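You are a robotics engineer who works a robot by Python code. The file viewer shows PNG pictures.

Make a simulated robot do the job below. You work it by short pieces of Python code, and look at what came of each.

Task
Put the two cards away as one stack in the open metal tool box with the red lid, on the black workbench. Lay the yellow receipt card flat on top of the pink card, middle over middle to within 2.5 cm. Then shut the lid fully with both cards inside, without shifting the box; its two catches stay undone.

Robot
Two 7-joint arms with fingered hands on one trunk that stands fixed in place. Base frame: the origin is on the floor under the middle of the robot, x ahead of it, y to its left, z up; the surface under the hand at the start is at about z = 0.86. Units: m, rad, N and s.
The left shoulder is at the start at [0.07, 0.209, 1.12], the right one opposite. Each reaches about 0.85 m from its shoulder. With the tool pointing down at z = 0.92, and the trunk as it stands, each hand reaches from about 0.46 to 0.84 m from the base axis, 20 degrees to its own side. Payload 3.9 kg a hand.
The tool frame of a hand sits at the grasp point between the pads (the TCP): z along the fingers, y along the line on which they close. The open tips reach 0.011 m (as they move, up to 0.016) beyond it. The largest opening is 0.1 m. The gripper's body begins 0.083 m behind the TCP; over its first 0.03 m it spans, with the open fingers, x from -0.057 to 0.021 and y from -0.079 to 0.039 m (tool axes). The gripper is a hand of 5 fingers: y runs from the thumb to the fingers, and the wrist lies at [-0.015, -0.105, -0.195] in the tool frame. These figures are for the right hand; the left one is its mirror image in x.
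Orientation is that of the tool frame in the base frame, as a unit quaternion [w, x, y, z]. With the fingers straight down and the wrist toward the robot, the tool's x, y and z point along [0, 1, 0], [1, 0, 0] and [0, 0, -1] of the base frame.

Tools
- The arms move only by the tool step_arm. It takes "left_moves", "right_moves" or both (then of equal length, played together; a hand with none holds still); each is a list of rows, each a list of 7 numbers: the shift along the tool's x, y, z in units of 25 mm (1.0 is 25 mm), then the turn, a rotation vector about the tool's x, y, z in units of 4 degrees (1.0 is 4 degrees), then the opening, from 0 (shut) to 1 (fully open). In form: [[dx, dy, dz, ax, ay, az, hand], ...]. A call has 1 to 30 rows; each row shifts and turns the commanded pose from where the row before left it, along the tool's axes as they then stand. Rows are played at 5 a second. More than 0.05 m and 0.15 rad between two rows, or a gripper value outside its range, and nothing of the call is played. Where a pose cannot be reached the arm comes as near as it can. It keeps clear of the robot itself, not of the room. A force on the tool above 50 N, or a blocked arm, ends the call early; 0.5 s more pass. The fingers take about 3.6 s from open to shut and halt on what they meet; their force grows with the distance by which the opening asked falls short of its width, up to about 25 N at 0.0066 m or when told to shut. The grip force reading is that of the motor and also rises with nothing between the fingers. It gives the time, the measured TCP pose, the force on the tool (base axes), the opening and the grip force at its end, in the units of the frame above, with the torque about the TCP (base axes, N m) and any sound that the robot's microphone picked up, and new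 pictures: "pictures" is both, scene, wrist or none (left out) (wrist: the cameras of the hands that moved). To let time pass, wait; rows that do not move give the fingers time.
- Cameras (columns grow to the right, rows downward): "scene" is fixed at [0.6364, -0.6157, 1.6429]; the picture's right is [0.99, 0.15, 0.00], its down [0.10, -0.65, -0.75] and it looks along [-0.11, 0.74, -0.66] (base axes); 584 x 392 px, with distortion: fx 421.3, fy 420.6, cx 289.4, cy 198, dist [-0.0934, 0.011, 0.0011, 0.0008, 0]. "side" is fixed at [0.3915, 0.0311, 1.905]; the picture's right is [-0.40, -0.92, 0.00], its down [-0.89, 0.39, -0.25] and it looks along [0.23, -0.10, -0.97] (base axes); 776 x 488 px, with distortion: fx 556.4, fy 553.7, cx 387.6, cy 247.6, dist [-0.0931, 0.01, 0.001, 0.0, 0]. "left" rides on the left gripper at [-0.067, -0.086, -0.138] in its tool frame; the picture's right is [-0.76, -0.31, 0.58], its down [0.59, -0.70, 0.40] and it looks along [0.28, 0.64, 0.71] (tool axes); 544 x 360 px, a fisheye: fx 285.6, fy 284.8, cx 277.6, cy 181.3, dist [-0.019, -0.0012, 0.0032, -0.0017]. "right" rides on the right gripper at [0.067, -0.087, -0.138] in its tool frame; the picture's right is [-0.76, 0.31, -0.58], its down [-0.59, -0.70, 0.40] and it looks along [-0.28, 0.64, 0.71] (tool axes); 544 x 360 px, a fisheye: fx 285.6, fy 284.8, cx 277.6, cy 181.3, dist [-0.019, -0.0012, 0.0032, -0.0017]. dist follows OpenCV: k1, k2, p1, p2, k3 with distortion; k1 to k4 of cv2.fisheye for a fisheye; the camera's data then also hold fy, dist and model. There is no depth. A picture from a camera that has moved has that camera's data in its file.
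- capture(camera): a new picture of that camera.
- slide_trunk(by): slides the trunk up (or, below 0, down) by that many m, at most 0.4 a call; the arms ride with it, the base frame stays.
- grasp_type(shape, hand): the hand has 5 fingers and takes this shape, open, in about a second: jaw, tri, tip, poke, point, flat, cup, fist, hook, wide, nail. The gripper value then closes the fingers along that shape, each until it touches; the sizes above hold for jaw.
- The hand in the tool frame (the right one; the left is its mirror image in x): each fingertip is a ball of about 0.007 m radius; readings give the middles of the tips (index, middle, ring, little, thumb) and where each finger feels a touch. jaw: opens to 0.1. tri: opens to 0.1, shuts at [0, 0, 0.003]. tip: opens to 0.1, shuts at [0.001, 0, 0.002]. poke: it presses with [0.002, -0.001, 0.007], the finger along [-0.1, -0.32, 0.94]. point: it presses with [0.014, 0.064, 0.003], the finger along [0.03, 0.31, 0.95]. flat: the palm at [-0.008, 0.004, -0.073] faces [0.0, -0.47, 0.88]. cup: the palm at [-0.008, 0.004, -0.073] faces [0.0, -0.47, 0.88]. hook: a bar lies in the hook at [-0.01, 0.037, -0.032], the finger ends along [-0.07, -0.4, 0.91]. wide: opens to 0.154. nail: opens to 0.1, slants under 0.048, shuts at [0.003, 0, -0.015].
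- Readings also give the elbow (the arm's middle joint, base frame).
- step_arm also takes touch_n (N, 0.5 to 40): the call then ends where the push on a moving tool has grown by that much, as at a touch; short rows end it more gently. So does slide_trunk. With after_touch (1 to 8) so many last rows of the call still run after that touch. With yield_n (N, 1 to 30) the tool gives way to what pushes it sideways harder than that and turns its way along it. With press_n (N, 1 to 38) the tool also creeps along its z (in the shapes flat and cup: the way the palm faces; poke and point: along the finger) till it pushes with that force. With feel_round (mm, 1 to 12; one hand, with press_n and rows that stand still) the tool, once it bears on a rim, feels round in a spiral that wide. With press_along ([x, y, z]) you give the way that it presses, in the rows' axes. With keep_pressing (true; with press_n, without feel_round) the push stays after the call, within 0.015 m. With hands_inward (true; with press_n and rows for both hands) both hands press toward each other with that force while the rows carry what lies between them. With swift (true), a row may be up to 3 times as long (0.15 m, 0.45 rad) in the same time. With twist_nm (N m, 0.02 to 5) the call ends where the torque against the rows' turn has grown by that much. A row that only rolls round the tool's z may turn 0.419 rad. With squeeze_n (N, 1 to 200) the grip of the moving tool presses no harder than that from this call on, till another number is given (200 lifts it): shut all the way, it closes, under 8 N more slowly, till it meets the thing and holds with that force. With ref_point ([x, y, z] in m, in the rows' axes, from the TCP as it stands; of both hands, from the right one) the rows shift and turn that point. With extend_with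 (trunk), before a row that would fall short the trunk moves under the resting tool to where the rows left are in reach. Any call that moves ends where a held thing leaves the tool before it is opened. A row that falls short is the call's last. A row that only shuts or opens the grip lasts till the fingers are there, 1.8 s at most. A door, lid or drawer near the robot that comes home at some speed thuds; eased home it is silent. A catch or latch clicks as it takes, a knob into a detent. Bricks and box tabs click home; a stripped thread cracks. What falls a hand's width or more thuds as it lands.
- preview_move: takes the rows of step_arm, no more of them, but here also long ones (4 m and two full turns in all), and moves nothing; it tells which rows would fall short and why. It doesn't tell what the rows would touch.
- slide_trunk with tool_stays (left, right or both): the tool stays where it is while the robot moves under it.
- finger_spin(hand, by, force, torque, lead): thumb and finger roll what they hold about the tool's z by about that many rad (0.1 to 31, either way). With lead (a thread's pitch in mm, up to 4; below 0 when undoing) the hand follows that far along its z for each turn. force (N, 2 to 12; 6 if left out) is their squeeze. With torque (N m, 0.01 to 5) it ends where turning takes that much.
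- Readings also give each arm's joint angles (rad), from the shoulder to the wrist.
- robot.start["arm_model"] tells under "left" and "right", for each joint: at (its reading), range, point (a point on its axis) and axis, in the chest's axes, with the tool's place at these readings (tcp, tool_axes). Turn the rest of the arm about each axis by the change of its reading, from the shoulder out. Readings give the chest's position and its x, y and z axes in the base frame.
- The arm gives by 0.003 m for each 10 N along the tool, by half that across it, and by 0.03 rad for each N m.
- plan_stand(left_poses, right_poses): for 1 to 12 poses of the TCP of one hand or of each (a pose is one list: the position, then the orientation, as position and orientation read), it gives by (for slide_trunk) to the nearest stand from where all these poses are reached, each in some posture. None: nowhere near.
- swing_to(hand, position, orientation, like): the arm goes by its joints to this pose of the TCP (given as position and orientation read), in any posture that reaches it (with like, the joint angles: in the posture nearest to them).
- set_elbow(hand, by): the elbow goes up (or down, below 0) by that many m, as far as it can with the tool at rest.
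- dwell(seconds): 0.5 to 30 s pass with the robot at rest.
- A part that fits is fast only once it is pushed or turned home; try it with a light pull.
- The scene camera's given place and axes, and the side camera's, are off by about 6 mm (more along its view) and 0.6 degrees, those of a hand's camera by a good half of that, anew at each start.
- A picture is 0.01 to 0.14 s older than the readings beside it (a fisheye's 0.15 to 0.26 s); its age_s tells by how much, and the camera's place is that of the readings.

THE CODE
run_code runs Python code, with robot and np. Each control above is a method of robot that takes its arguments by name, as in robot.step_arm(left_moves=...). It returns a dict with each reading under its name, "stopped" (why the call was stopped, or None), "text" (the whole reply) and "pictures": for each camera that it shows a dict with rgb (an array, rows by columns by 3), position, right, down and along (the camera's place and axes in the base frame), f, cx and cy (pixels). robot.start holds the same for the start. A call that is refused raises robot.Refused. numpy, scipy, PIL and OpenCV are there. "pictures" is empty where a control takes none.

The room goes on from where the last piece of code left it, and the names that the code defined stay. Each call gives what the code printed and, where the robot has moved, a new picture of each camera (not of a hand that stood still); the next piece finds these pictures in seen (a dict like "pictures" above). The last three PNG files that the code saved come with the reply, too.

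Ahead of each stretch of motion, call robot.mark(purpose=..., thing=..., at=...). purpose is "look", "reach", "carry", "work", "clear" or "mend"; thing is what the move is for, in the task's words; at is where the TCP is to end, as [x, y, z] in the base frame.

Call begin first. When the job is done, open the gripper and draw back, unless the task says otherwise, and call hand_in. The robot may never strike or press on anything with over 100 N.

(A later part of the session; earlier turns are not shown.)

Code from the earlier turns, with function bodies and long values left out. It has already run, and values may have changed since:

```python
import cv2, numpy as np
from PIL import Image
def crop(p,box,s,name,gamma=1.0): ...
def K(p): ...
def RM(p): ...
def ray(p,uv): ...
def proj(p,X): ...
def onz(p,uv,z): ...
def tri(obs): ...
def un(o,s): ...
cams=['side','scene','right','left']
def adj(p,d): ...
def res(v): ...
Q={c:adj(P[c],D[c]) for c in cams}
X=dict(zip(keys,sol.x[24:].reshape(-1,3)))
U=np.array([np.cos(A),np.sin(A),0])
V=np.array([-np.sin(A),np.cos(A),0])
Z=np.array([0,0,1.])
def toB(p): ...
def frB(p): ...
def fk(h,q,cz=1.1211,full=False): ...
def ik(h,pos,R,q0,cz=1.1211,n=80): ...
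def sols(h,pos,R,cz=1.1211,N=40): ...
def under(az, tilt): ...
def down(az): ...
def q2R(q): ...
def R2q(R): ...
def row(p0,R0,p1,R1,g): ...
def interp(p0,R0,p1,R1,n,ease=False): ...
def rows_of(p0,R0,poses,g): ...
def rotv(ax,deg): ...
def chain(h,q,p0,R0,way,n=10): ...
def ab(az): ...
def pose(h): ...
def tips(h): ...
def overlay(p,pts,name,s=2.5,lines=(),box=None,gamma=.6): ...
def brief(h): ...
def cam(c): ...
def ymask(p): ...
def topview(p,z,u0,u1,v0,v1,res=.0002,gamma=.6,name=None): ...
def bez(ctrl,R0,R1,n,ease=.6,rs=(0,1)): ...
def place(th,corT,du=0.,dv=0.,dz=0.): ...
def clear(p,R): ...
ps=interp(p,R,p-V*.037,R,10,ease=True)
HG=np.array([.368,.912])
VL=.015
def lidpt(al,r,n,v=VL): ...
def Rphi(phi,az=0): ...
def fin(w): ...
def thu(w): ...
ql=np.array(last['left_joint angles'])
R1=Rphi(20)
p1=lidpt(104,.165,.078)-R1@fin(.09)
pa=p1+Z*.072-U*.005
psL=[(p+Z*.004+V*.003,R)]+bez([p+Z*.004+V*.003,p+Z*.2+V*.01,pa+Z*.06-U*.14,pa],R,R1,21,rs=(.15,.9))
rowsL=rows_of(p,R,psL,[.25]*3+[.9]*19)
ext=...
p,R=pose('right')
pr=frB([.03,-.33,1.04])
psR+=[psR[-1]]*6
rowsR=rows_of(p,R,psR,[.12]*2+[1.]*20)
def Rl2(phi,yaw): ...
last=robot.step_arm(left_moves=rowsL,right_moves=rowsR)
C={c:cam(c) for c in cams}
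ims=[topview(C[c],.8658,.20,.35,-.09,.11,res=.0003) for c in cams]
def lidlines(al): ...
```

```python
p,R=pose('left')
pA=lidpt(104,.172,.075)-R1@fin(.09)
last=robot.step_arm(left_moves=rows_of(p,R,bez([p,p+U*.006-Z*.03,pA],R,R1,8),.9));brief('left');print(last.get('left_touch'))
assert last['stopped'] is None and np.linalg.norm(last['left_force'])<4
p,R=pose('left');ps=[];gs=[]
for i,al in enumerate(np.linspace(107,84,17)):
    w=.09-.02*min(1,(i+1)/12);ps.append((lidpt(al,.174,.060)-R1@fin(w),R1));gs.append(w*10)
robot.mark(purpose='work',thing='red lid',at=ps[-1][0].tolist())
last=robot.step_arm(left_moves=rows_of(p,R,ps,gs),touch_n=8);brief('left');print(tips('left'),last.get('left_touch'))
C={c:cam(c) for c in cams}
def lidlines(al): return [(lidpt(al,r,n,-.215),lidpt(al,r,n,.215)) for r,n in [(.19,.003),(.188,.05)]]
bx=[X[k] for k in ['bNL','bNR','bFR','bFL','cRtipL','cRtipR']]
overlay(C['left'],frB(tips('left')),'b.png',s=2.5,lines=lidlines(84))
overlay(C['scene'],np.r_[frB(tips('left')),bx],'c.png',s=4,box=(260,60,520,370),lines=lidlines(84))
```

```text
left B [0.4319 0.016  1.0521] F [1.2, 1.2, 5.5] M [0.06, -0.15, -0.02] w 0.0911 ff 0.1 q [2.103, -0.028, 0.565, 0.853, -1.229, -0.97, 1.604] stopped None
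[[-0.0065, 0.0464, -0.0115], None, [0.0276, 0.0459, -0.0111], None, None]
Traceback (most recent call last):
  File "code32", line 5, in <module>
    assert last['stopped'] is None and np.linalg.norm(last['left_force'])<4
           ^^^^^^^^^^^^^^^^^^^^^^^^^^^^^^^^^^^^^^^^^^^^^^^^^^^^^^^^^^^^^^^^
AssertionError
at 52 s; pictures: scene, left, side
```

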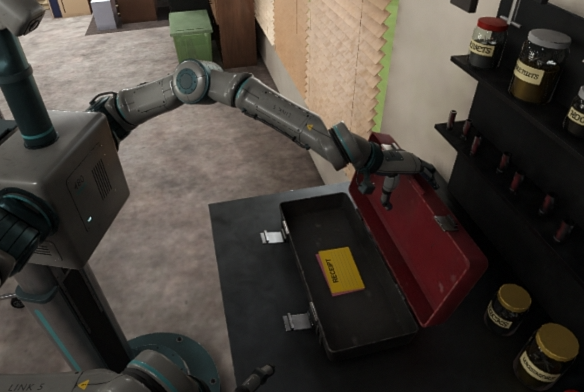

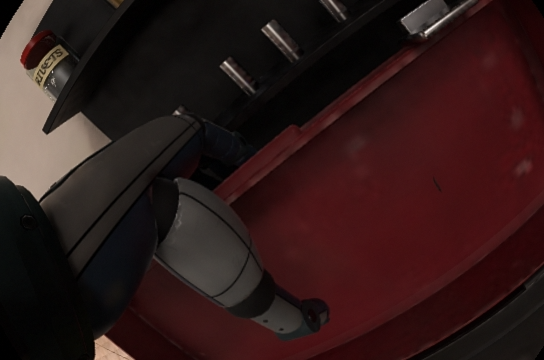

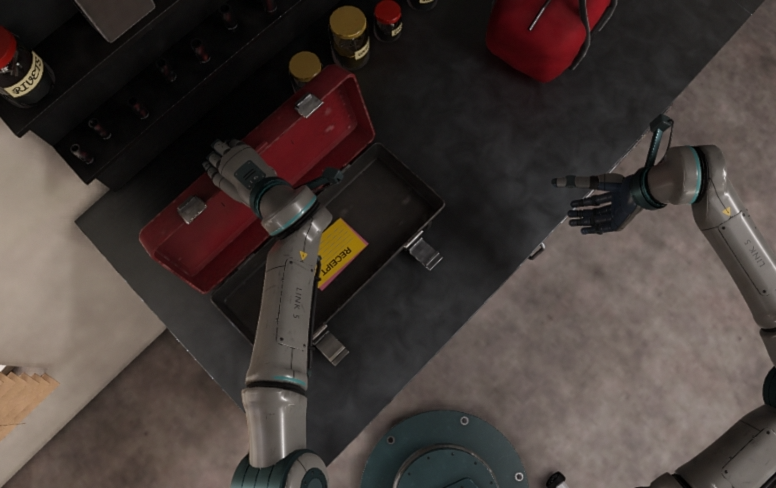

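```python
def tolid(al,P_):
    b=np.atleast_2d(toB(P_));a=np.radians(al);d=b[:,[0,2]]-HG
    return np.stack([d@[-np.cos(a),np.sin(a)],d@[np.sin(a),np.cos(a)],b[:,1]],1)
def touches(h):
    p,R=pose(h);return np.array([p+R@np.array(t) for t in (last.get(h+'_touch') or []) if t is not None]).reshape(-1,3)
print(tolid(104,touches('left')));print(tolid(104,frB(tips('left'))));print(last['left_fingertips'])
C={c:cam(c) for c in cams}
def lidlines(al): return [(lidpt(al,r,n,-.215),lidpt(al,r,n,.215)) for r,n in [(.19,.003),(.188,.05)]]
bx=[X[k] for k in ['bNL','bNR','bFR','bFL','cRtipL','cRtipR']]
overlay(C['scene'],np.r_[frB(tips('left')),bx,touches('left')],'c.png',s=4,box=(260,60,520,370),lines=lidlines(104))
overlay(C['side'],np.r_[frB(tips('left')),bx,touches('left')],'b.png',s=4,box=(130,55,460,380),lines=lidlines(104))
```

```text
[[0.1873 0.0597 0.0095]
 [0.1866 0.0595 0.0436]]
[[ 0.1818  0.0724  0.0104]
 [ 0.1779  0.0728  0.0268]
 [ 0.1827  0.0723  0.0445]
 [ 0.1962  0.0585  0.0583]
 [ 0.1188 -0.0133  0.0154]]
[[-0.0056, 0.0537, 0.0003], [0.0108, 0.0519, 0.0037], [0.0285, 0.0542, -0.0005], [0.0423, 0.0506, -0.0195], [-0.0005, -0.0526, 0.0032]]
at 52 s; pictures: c.png, b.png
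```

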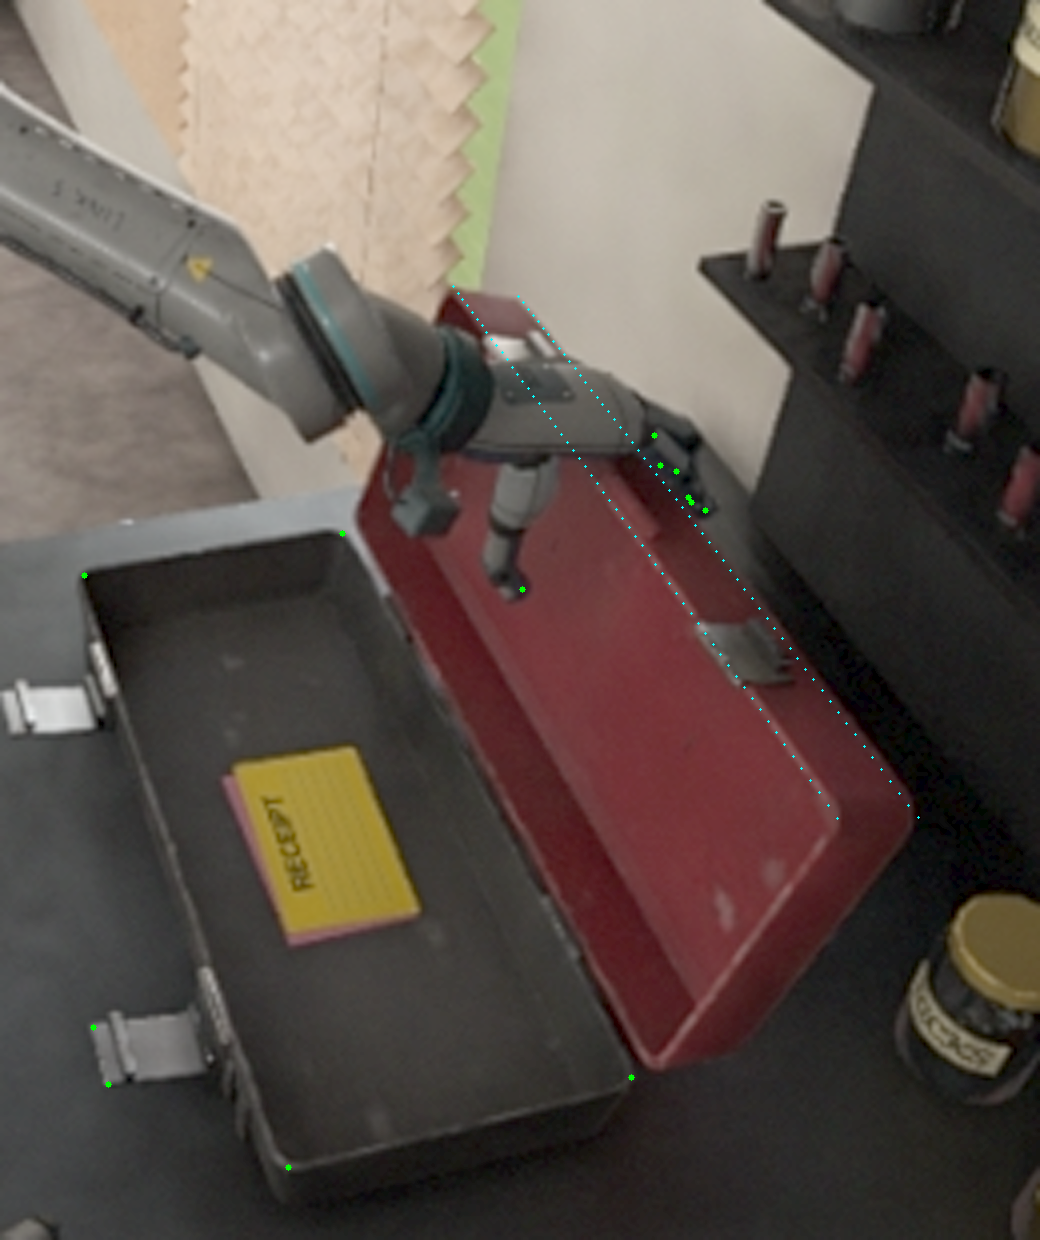

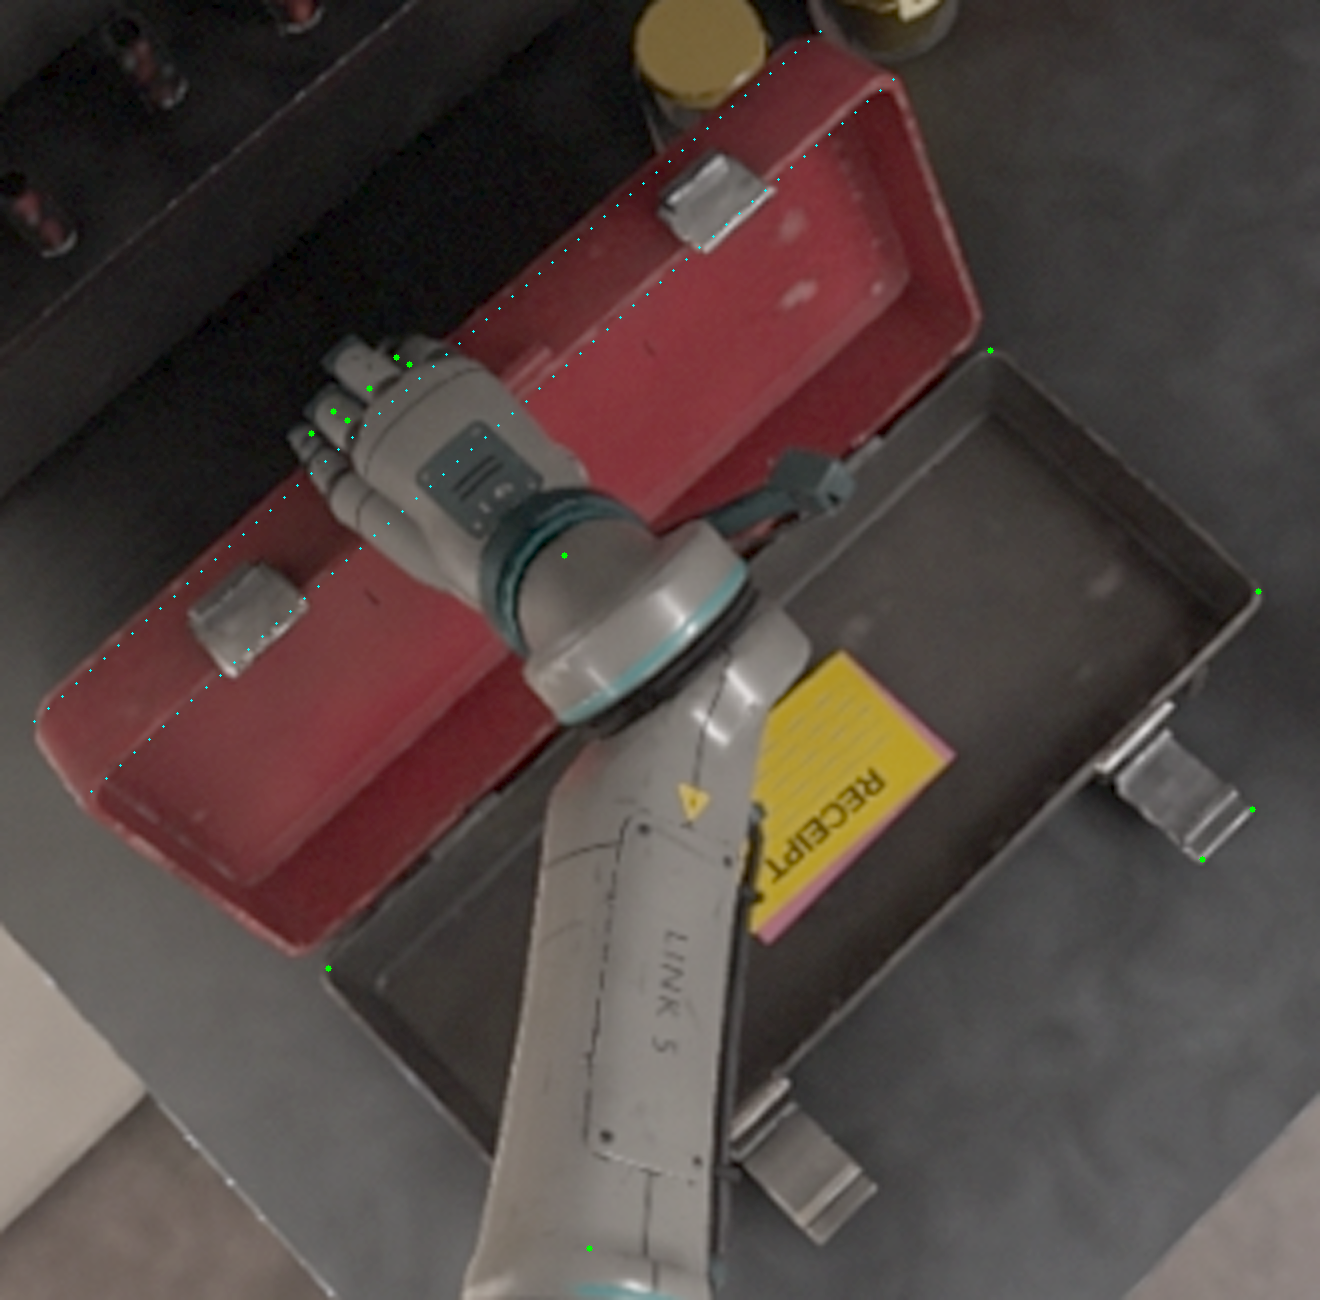

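```python
p,R=pose('left');ps=[];gs=[]
def cfin(w): return np.array([0,w/2+.001,-.011])
for i,al in enumerate(np.linspace(103,72,18)):
    w=.09-.022*min(1,(i+1)/16);ps.append((lidpt(al,.189,.060)-R1@cfin(w),R1));gs.append(w*10)
print(toB(p),toB(ps[0][0]))
robot.mark(purpose='work',thing='red lid',at=ps[-1][0].tolist())
last=robot.step_arm(left_moves=rows_of(p,R,ps,gs),touch_n=9);brief('left');print(last['text'][-200:]);print(last.get('left_touch'))
print(tolid(72,touches('left')));print(tolid(72,frB(tips('left'))))
C={c:cam(c) for c in cams}
overlay(C['left'],frB(tips('left')),'b.png',s=2.5,lines=lidlines(72))
overlay(C['scene'],np.r_[frB(tips('left')),bx],'c.png',s=4,box=(240,60,500,370),lines=lidlines(72))
```

```text
[0.4319 0.016  1.0521] [0.4302 0.015  1.0568]
left B [0.3377 0.0131 1.0835] F [0.1, 1.1, -0.3] M [0.0, 0.0, 0.03] w 0.0679 ff 0.1 q [2.421, 0.0, 0.579, 1.304, -1.197, -1.04, 1.829] stopped None
low a turn about the tool's z of: [1.92, -0.873]
trunk travel left (down, up): [-0.762, 0.078]
chest position: [0.0009, -0.0011, 1.1203]
chest axes: [[1.0, 0.0, 0.0], [0.0, 1.0, 0.0], [0.0, 0.0, 1.0]]
None
[]
[[ 0.1698  0.064   0.0078]
 [ 0.169   0.0659  0.0239]
 [ 0.1733  0.0659  0.0408]
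 [ 0.1885  0.0667  0.0558]
 [ 0.1689 -0.0183  0.0128]]
at 57 s; pictures: scene, left, side, b.png, c.png
```

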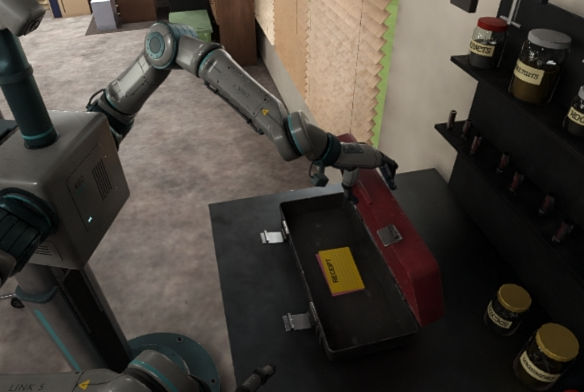

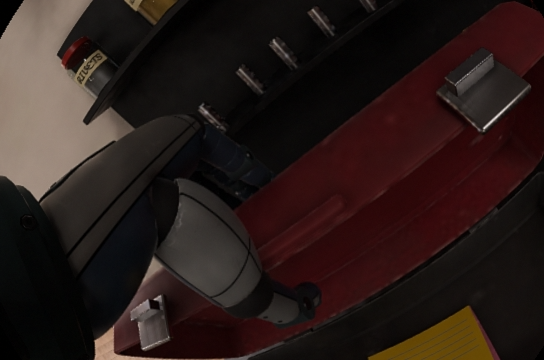

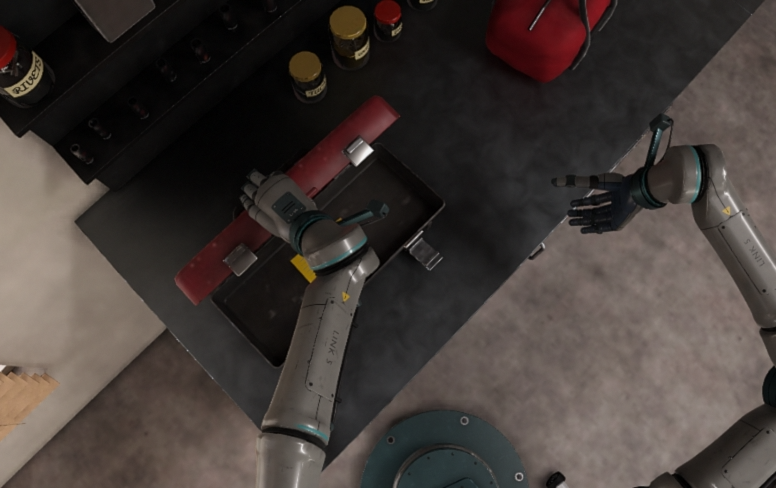

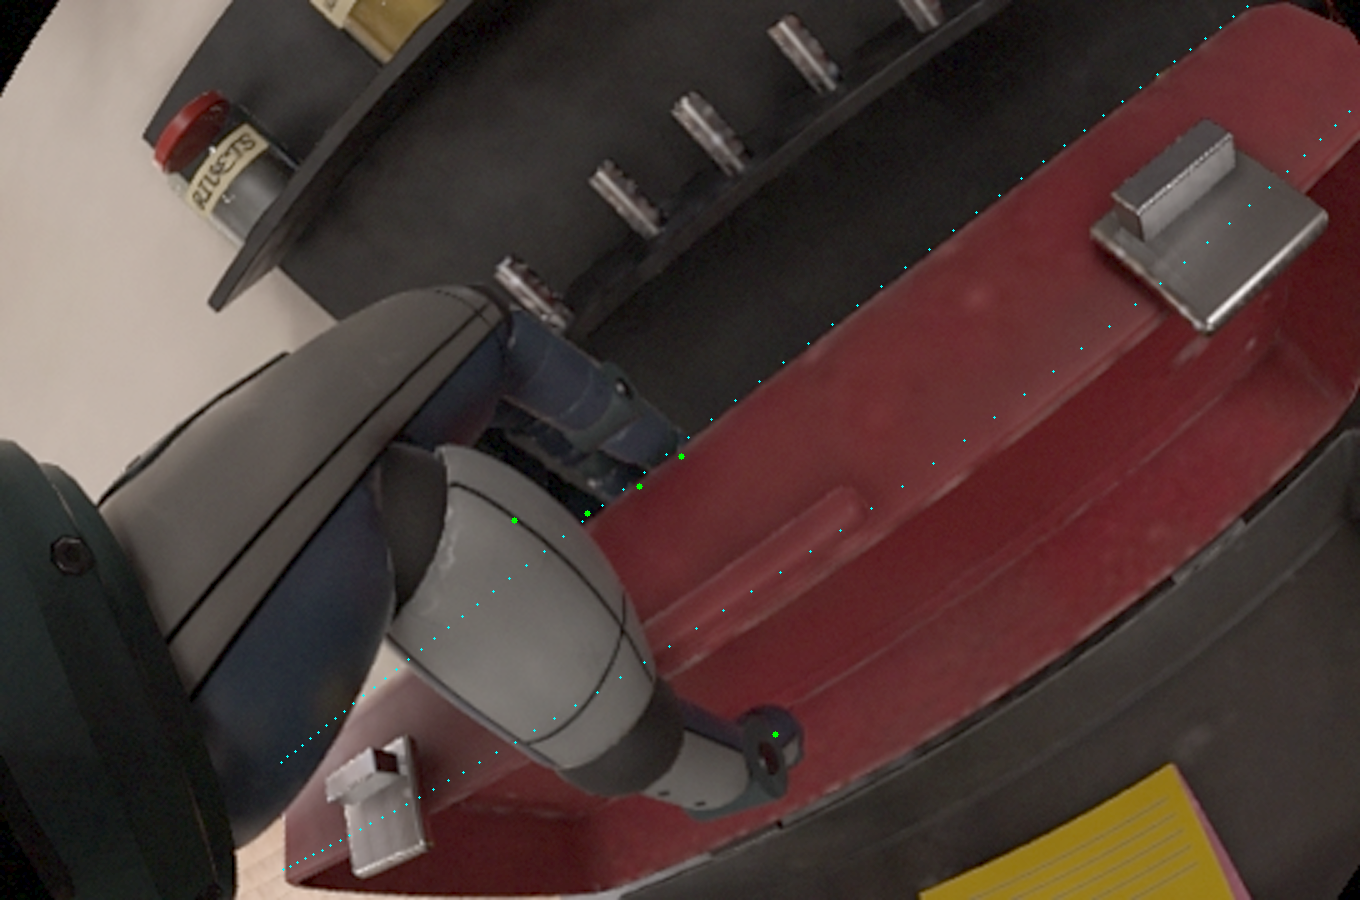

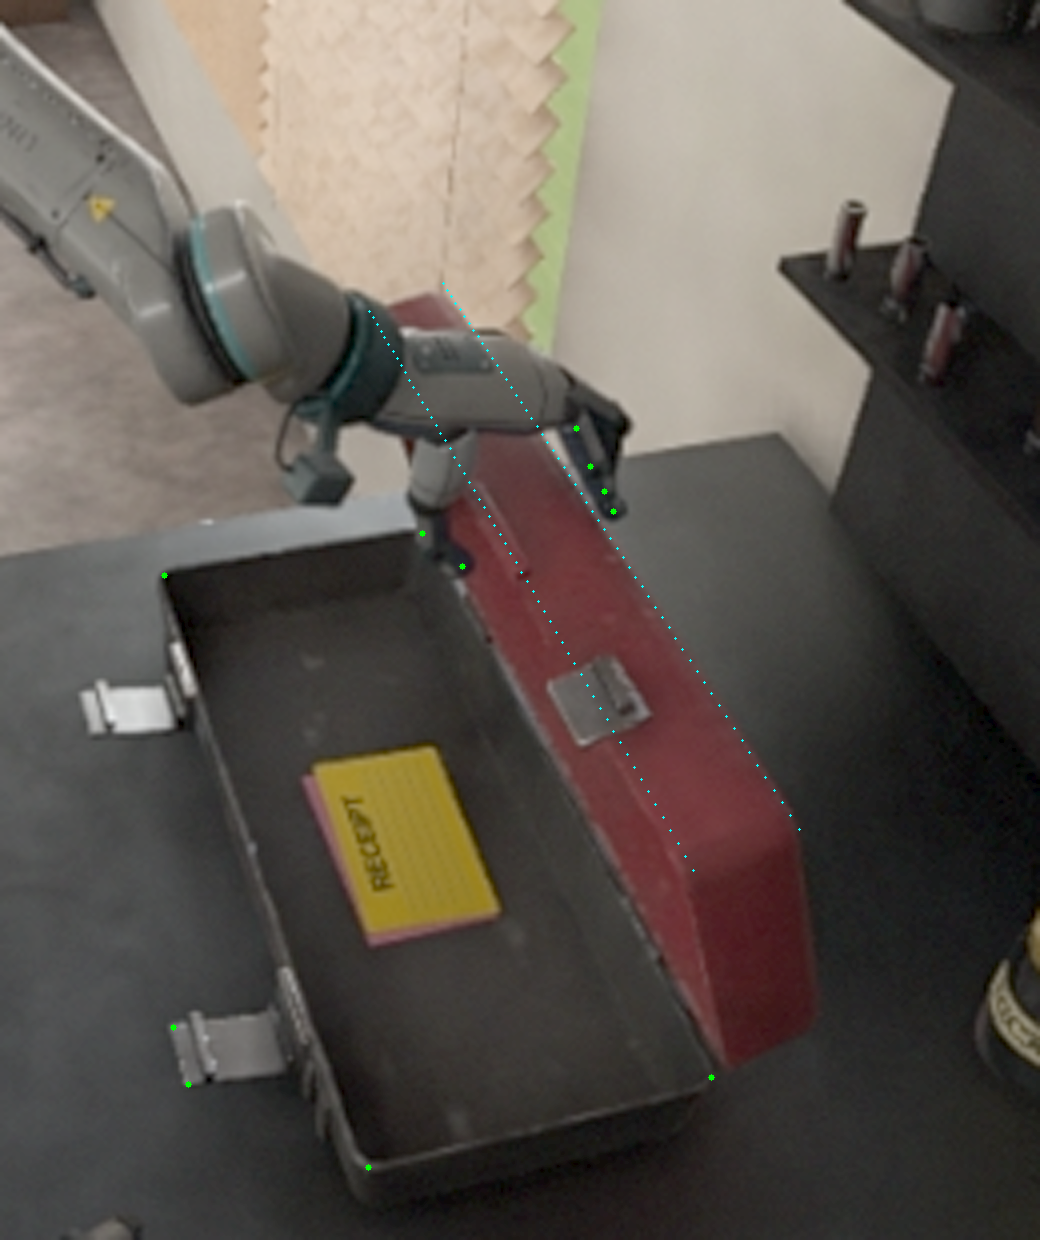

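```python
p,R=pose('left');ps=[]
th_=np.array(last['left_fingertips'][4])
n=16
for i in range(1,n+1):
    s=i/n;s=.6*s+.4*(3*s*s-2*s**3)
    al=70.5-38.5*s;RR=Rl2(20+31*s,9*s);ps.append((lidpt(al,.170,-.014)-RR@th_,RR))
tail=[(lidpt(al,.176,-.014)-Rl2(53,10)@th_,Rl2(53,10)) for al in [27,22,17,12,7,4]]
t=robot.preview_move(left_moves=rows_of(p,R,ps+tail,.68))['text'];print(t[:250]);assert t.startswith('every row')
robot.mark(purpose='work',thing='red lid',at=ps[-1][0].tolist())
last=robot.step_arm(left_moves=rows_of(p,R,ps,.68),touch_n=9);brief('left');print(last['text'][-200:]);print(last.get('left_touch'))
print(tolid(32,touches('left')));print(tolid(32,frB(tips('left'))))
C={c:cam(c) for c in cams}
overlay(C['left'],frB(tips('left')),'b.png',s=2.5,lines=lidlines(30))
overlay(C['scene'],np.r_[frB(tips('left')),bx],'c.png',s=4,box=(200,80,480,380),lines=lidlines(30))
```

```text
every row is in reach
left fingertips at the last pose, as now bent (base frame): [[0.625, 0.025, 0.977], [0.621, 0.042, 0.976], [0.614, 0.058, 0.977], [0.599, 0.07, 0.985], [0.577, 0.012, 0.911]]
left B [0.2417 0.0162 1.0251] F [0.3, -0.7, -2.5] M [-0.01, -0.05, 0.03] w 0.0684 ff 0.1 q [2.246, 0.14, 0.771, 1.937, -1.979, -1.848, 3.009] stopped None
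ut the tool's z of: [1.047, -0.873]
trunk travel left (down, up): [-0.762, 0.078]
chest position: [0.0012, 0.0005, 1.1192]
chest axes: [[1.0, 0.0, -0.0001], [0.0, 1.0, 0.0002], [0.0001, -0.0002, 1.0]]
[None, None, None, None, [0.0004, -0.0416, -0.0218]]
[[ 0.1934 -0.0098  0.0199]]
[[ 0.1592  0.0693  0.0096]
 [ 0.1561  0.0694  0.0266]
 [ 0.1579  0.0696  0.044 ]
 [ 0.1705  0.0722  0.061 ]
 [ 0.1697 -0.0136  0.0153]]
at 62 s; pictures: scene, left, side, b.png, c.png
```

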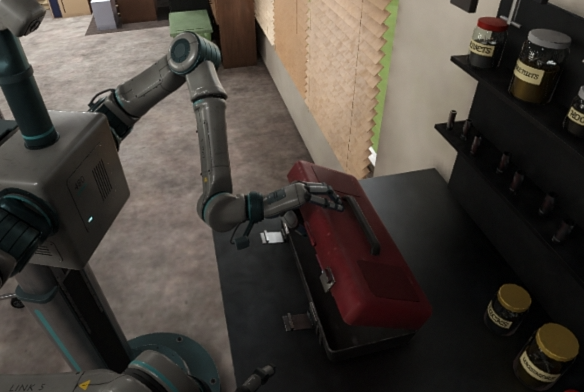

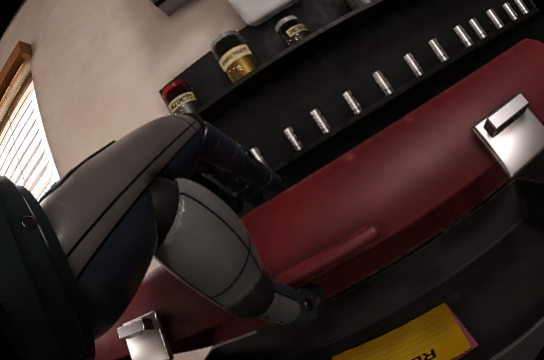

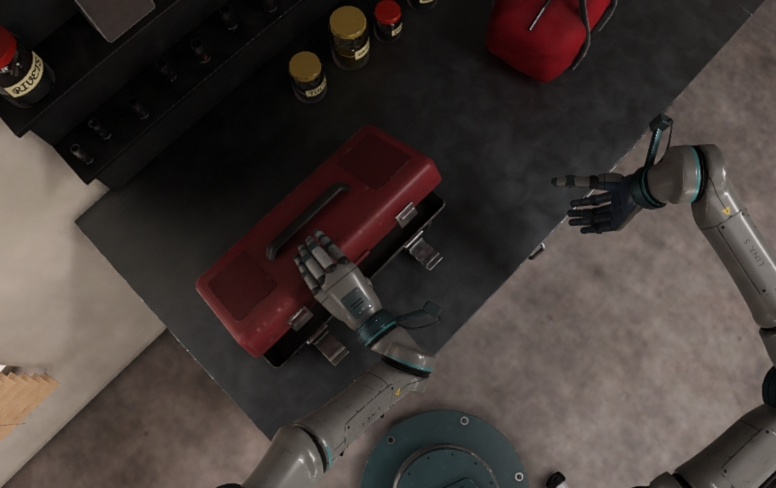

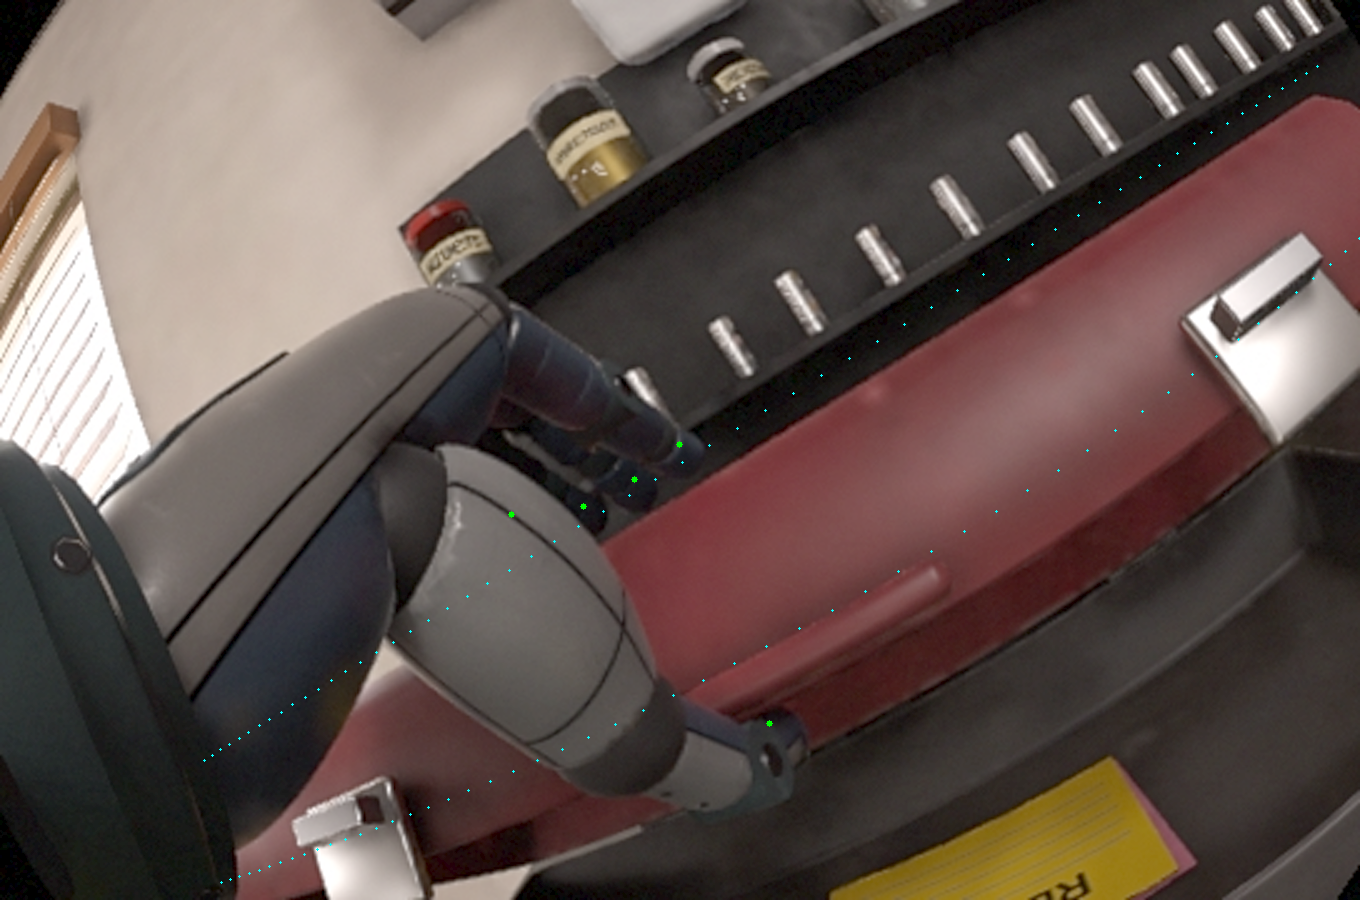

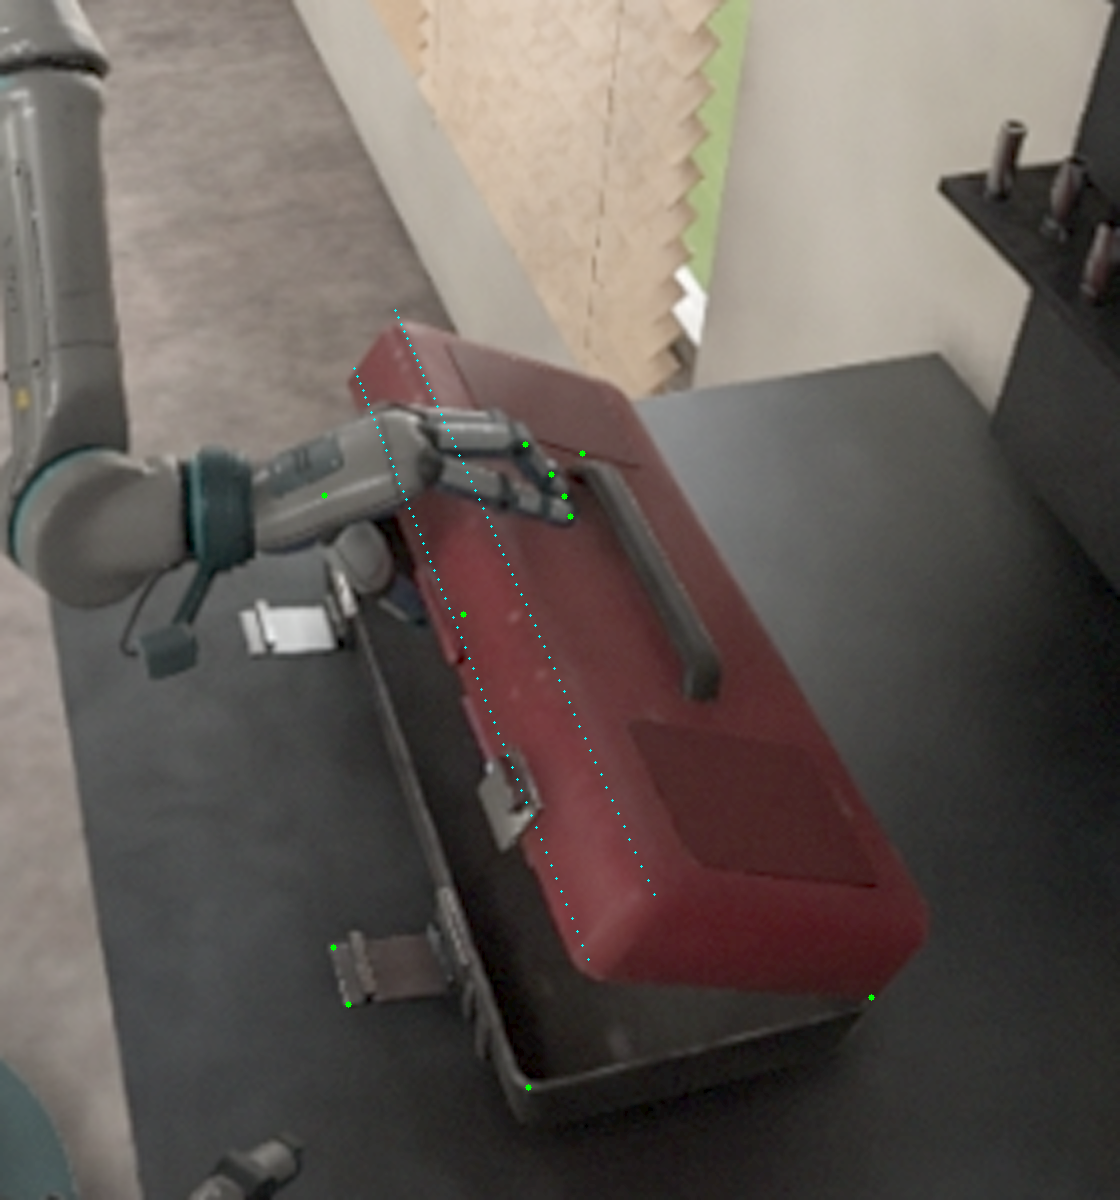

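```python
p,R=pose('left');t0=frB(tips('left')[4]);t1=frB([.188,VL,.934]);ps=[];gs=[]
n=12;Re=Rl2(54,10)
for i,(tp_,RR) in enumerate(bez([t0,frB([.197,VL,.967]),t1],R,Re,n,ease=.4)):
    w=.068+.022*min(1,(i+1)/9);ps.append((tp_-RR@thu(w),RR));gs.append(w*10)
tail=[(ps[-1][0]-Z*.012-U*.008,Re),(ps[-1][0]-Z*.025-U*.02,Re),(ps[-1][0]-Z*.02-U*.06,Re)]
t=robot.preview_move(left_moves=rows_of(p,R,ps+tail,.9))['text'];print(t[:60]);assert t.startswith('every row')
robot.mark(purpose='work',thing='red lid',at=tail[1][0].tolist())
last=robot.step_arm(left_moves=rows_of(p,R,ps,gs),touch_n=9);brief('left');print(last['text'][-200:]);print(last.get('left_touch'))
print(toB(touches('left')));print(tips('left'),last['left_fingertips'][4])
C={c:cam(c) for c in cams}
rim=[(frB([.180,-.2,.910]),frB([.180,.2,.910]))]
overlay(C['left'],np.r_[frB(tips('left')),touches('left')],'b.png',s=2.5,lines=rim)
overlay(C['scene'],np.r_[frB(tips('left')),bx],'c.png',s=5,box=(220,150,460,380),lines=rim)
overlay(Q['side'],bx,'a.png',s=6,box=(260,180,460,380),lines=rim)
```

```text
every row is in reach
left fingertips at the last pose, as n
left B [0.2152 0.0164 0.9797] F [-0.8, 1.4, -3.5] M [0.05, -0.07, 0.0] w 0.0895 ff 0.1 q [1.829, 0.318, 0.997, 1.962, -2.197, -2.222, 3.012] stopped None
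ut the tool's z of: [1.047, -0.698]
trunk travel left (down, up): [-0.762, 0.078]
chest position: [0.0001, 0.0003, 1.1229]
chest axes: [[1.0, 0.0, -0.0003], [0.0, 1.0, -0.0001], [0.0003, 0.0001, 1.0]]
[None, None, None, None, [-0.0001, -0.0486, -0.007]]
[[0.1811 0.0176 0.9444]]
[[0.2454 0.0101 1.0211]
 [0.2502 0.0272 1.0182]
 [0.2502 0.0437 1.0199]
 [0.2362 0.062  1.0272]
 [0.1871 0.0156 0.9361]] [-0.0003, -0.0518, 0.003]
at 65 s; pictures: scene, left, side, b.png, c.png, a.png
```

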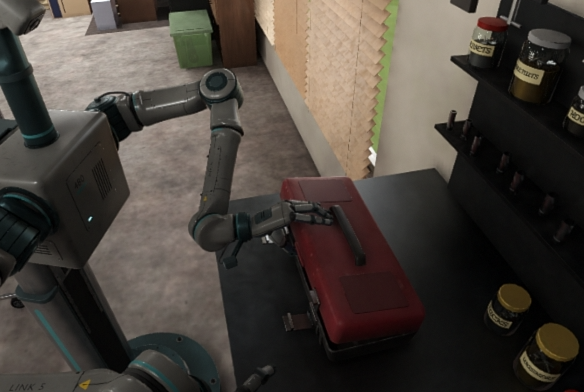

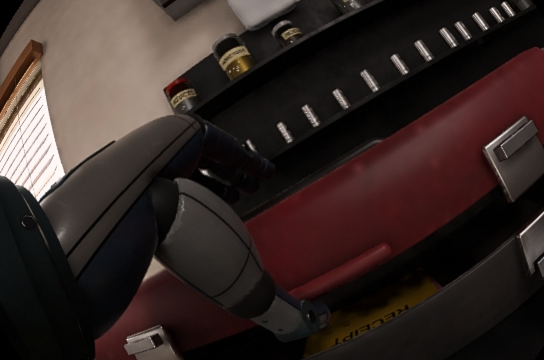

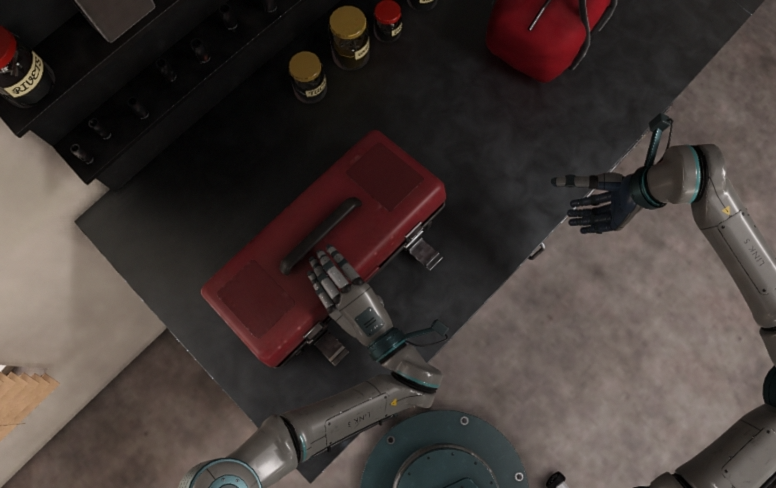

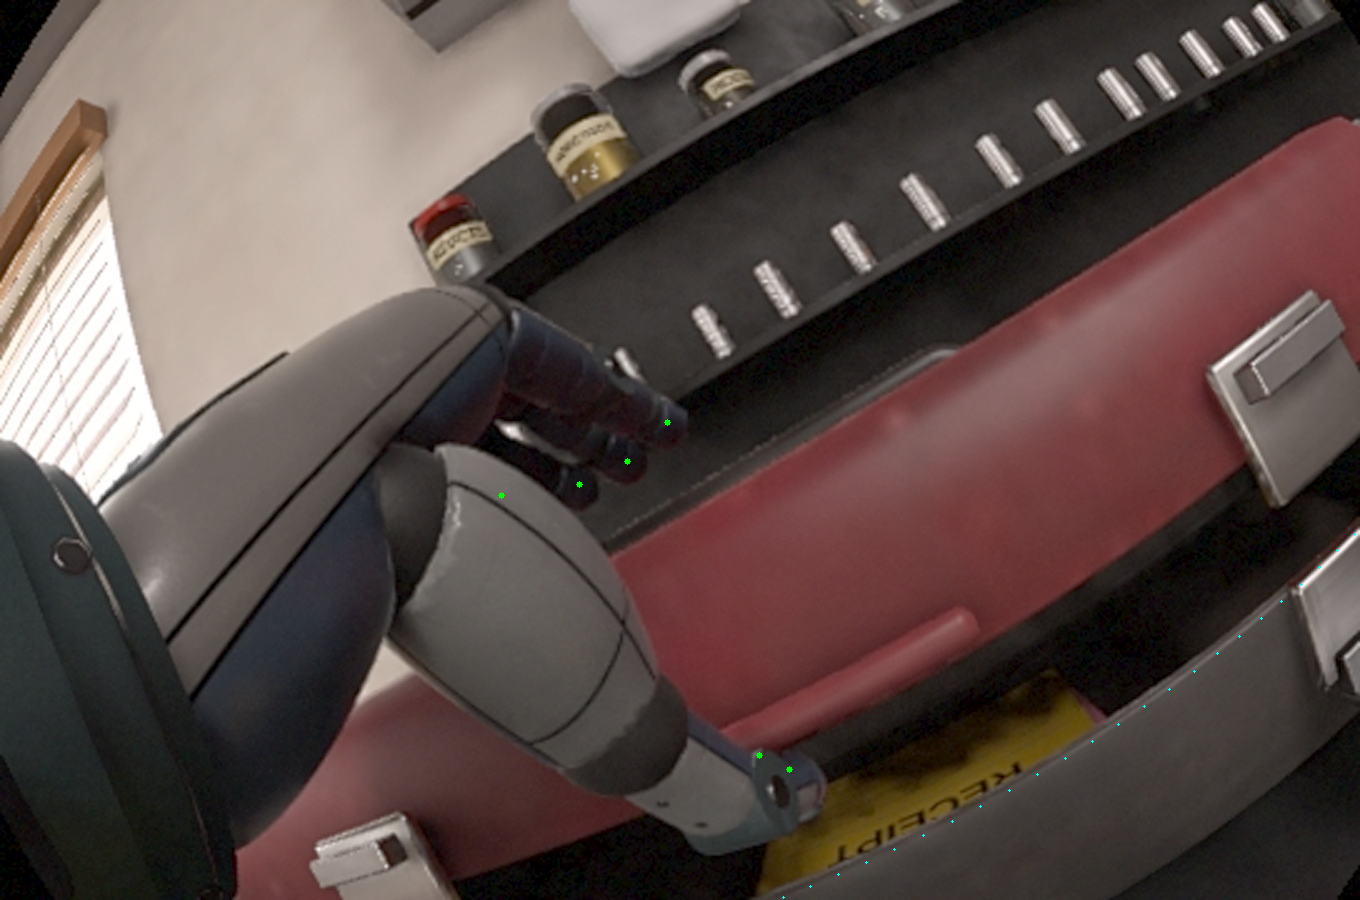

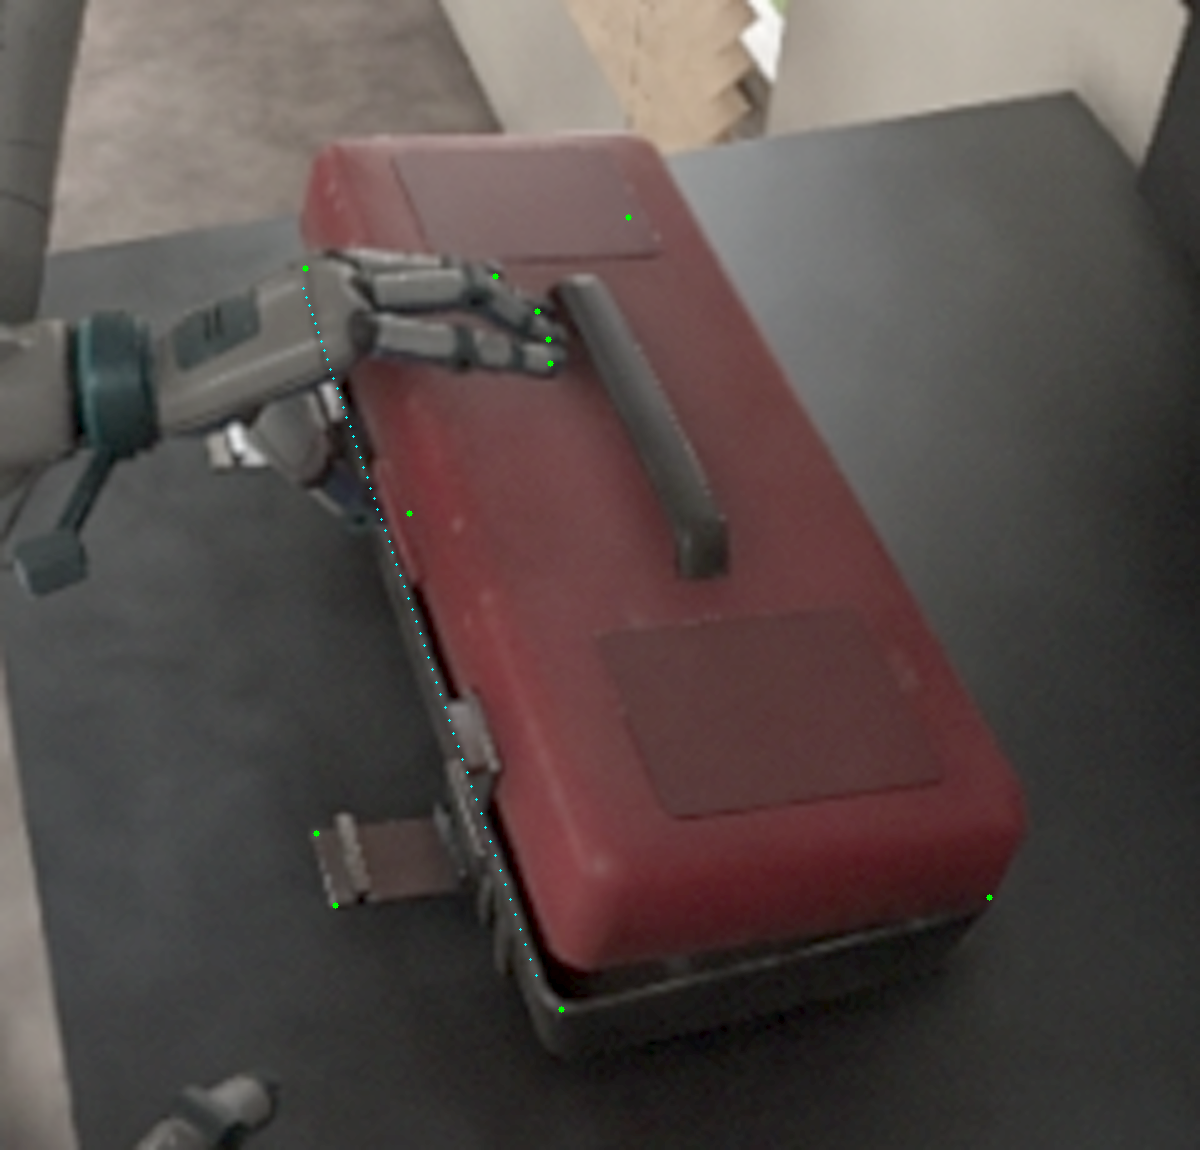

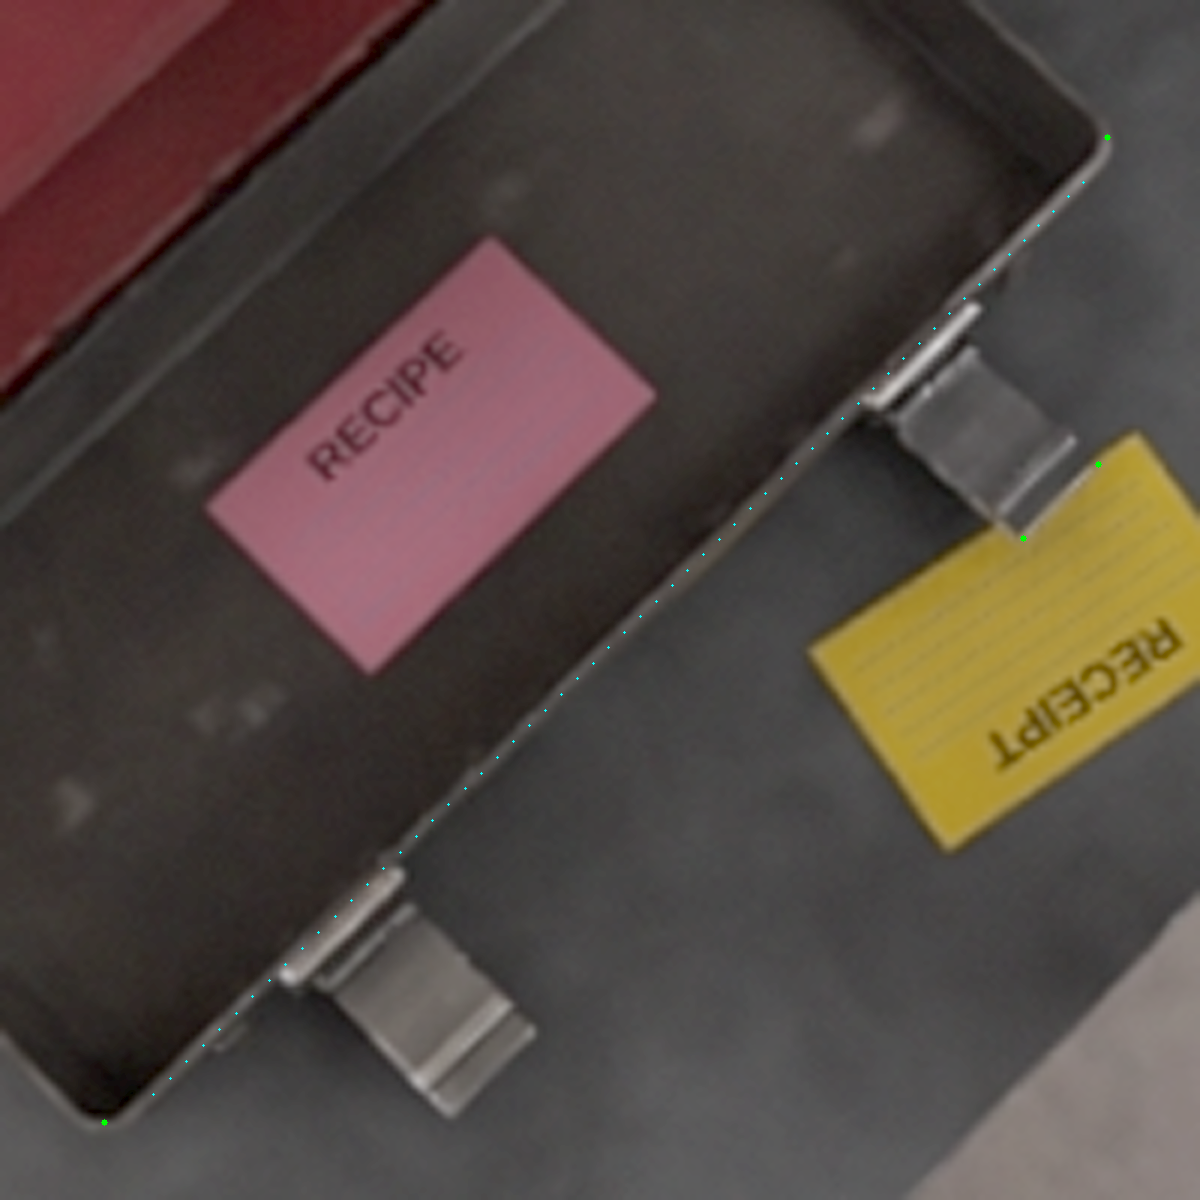

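```python
p,R=pose('left');th_=np.array(last['left_fingertips'][4])
path=[(.186,.933),(.184,.929),(.182,.925),(.180,.9228),(.178,.9218),(.176,.921),(.174,.920),(.1725,.9185),(.1712,.9165),(.1703,.9145),(.1697,.9125),(.169,.9105),(.168,.909),(.166,.908),(.163,.9075),(.158,.9075)]
ps=[(frB([u,VL,z])-R@th_,R) for u,z in path]
last=robot.step_arm(left_moves=rows_of(p,R,ps,.9),touch_n=8);print(last['text'])
print(toB(touches('left')));print(tips('left'))
C={c:cam(c) for c in cams}
overlay(C['left'],[],'b.png',s=2.5,lines=rim)
overlay(C['scene'],np.array(bx),'c.png',s=5,box=(220,150,460,380))
```

```text
time_s: 67.9
left_position: [0.5842, 0.0153, 0.9586]
left_orientation: [0.321, 0.529, 0.713, 0.33]
left_force: [0.0, 0.6, 0.0]
left_moment: [0.0, 0.03, -0.01]
left_gripper_width: 0.0922
left_finger_force: 0.0
left_shape: jaw
left_fingertips: [[-0.0061, 0.0513, 0.0012], [0.0117, 0.0517, 0.0036], [0.0278, 0.053, -0.0003], [0.043, 0.0507, -0.0189], [0.0012, -0.0593, 0.0025]]
left_joint angles: [1.546, 0.396, 1.185, 1.958, -2.396, -2.32, 2.894]
left_elbow: [0.3449, 0.293, 1.1042]
right_position: [0.5533, -0.368, 1.0363]
right_orientation: [-0.481, 0.829, -0.246, 0.144]
right_force: [0.1, 0.0, -0.4]
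right_moment: [0.01, 0.0, 0.02]
right_gripper_width: 0.0994
right_finger_force: 0.0
right_shape: jaw
right_fingertips: [[0.0058, 0.0543, -0.0005], [-0.0106, 0.0568, 0.0038], [-0.0281, 0.0588, -0.0001], [-0.0444, 0.054, -0.0206], [-0.0004, -0.0576, 0.0028]]
right_joint angles: [2.412, 1.335, 0.866, 1.553, 1.522, 1.703, -1.354]
right_elbow: [0.1469, -0.4843, 1.178]
left joints allow a turn about the tool's z of: [1.047, -0.698]
trunk travel left (down, up): [-0.766, 0.074]
chest position: [-0.0007, 0.0006, 1.1238]
chest axes: [[1.0, 0.0, 0.0003], [0.0, 1.0, 0.0], [-0.0003, 0.0, 1.0]]
heard: click
stopped in row 13 (left hand): the force on the tool changed by as much as was asked; the commanded pose now lies on the row's line, as far along as the tool got
[]
[[0.2299 0.0108 1.0001]
 [0.2346 0.0279 0.9971]
 [0.2346 0.0444 0.9987]
 [0.2205 0.0627 1.0059]
 [0.1671 0.0173 0.909 ]]
at 68 s; pictures: scene, left, side, b.png, c.png
```

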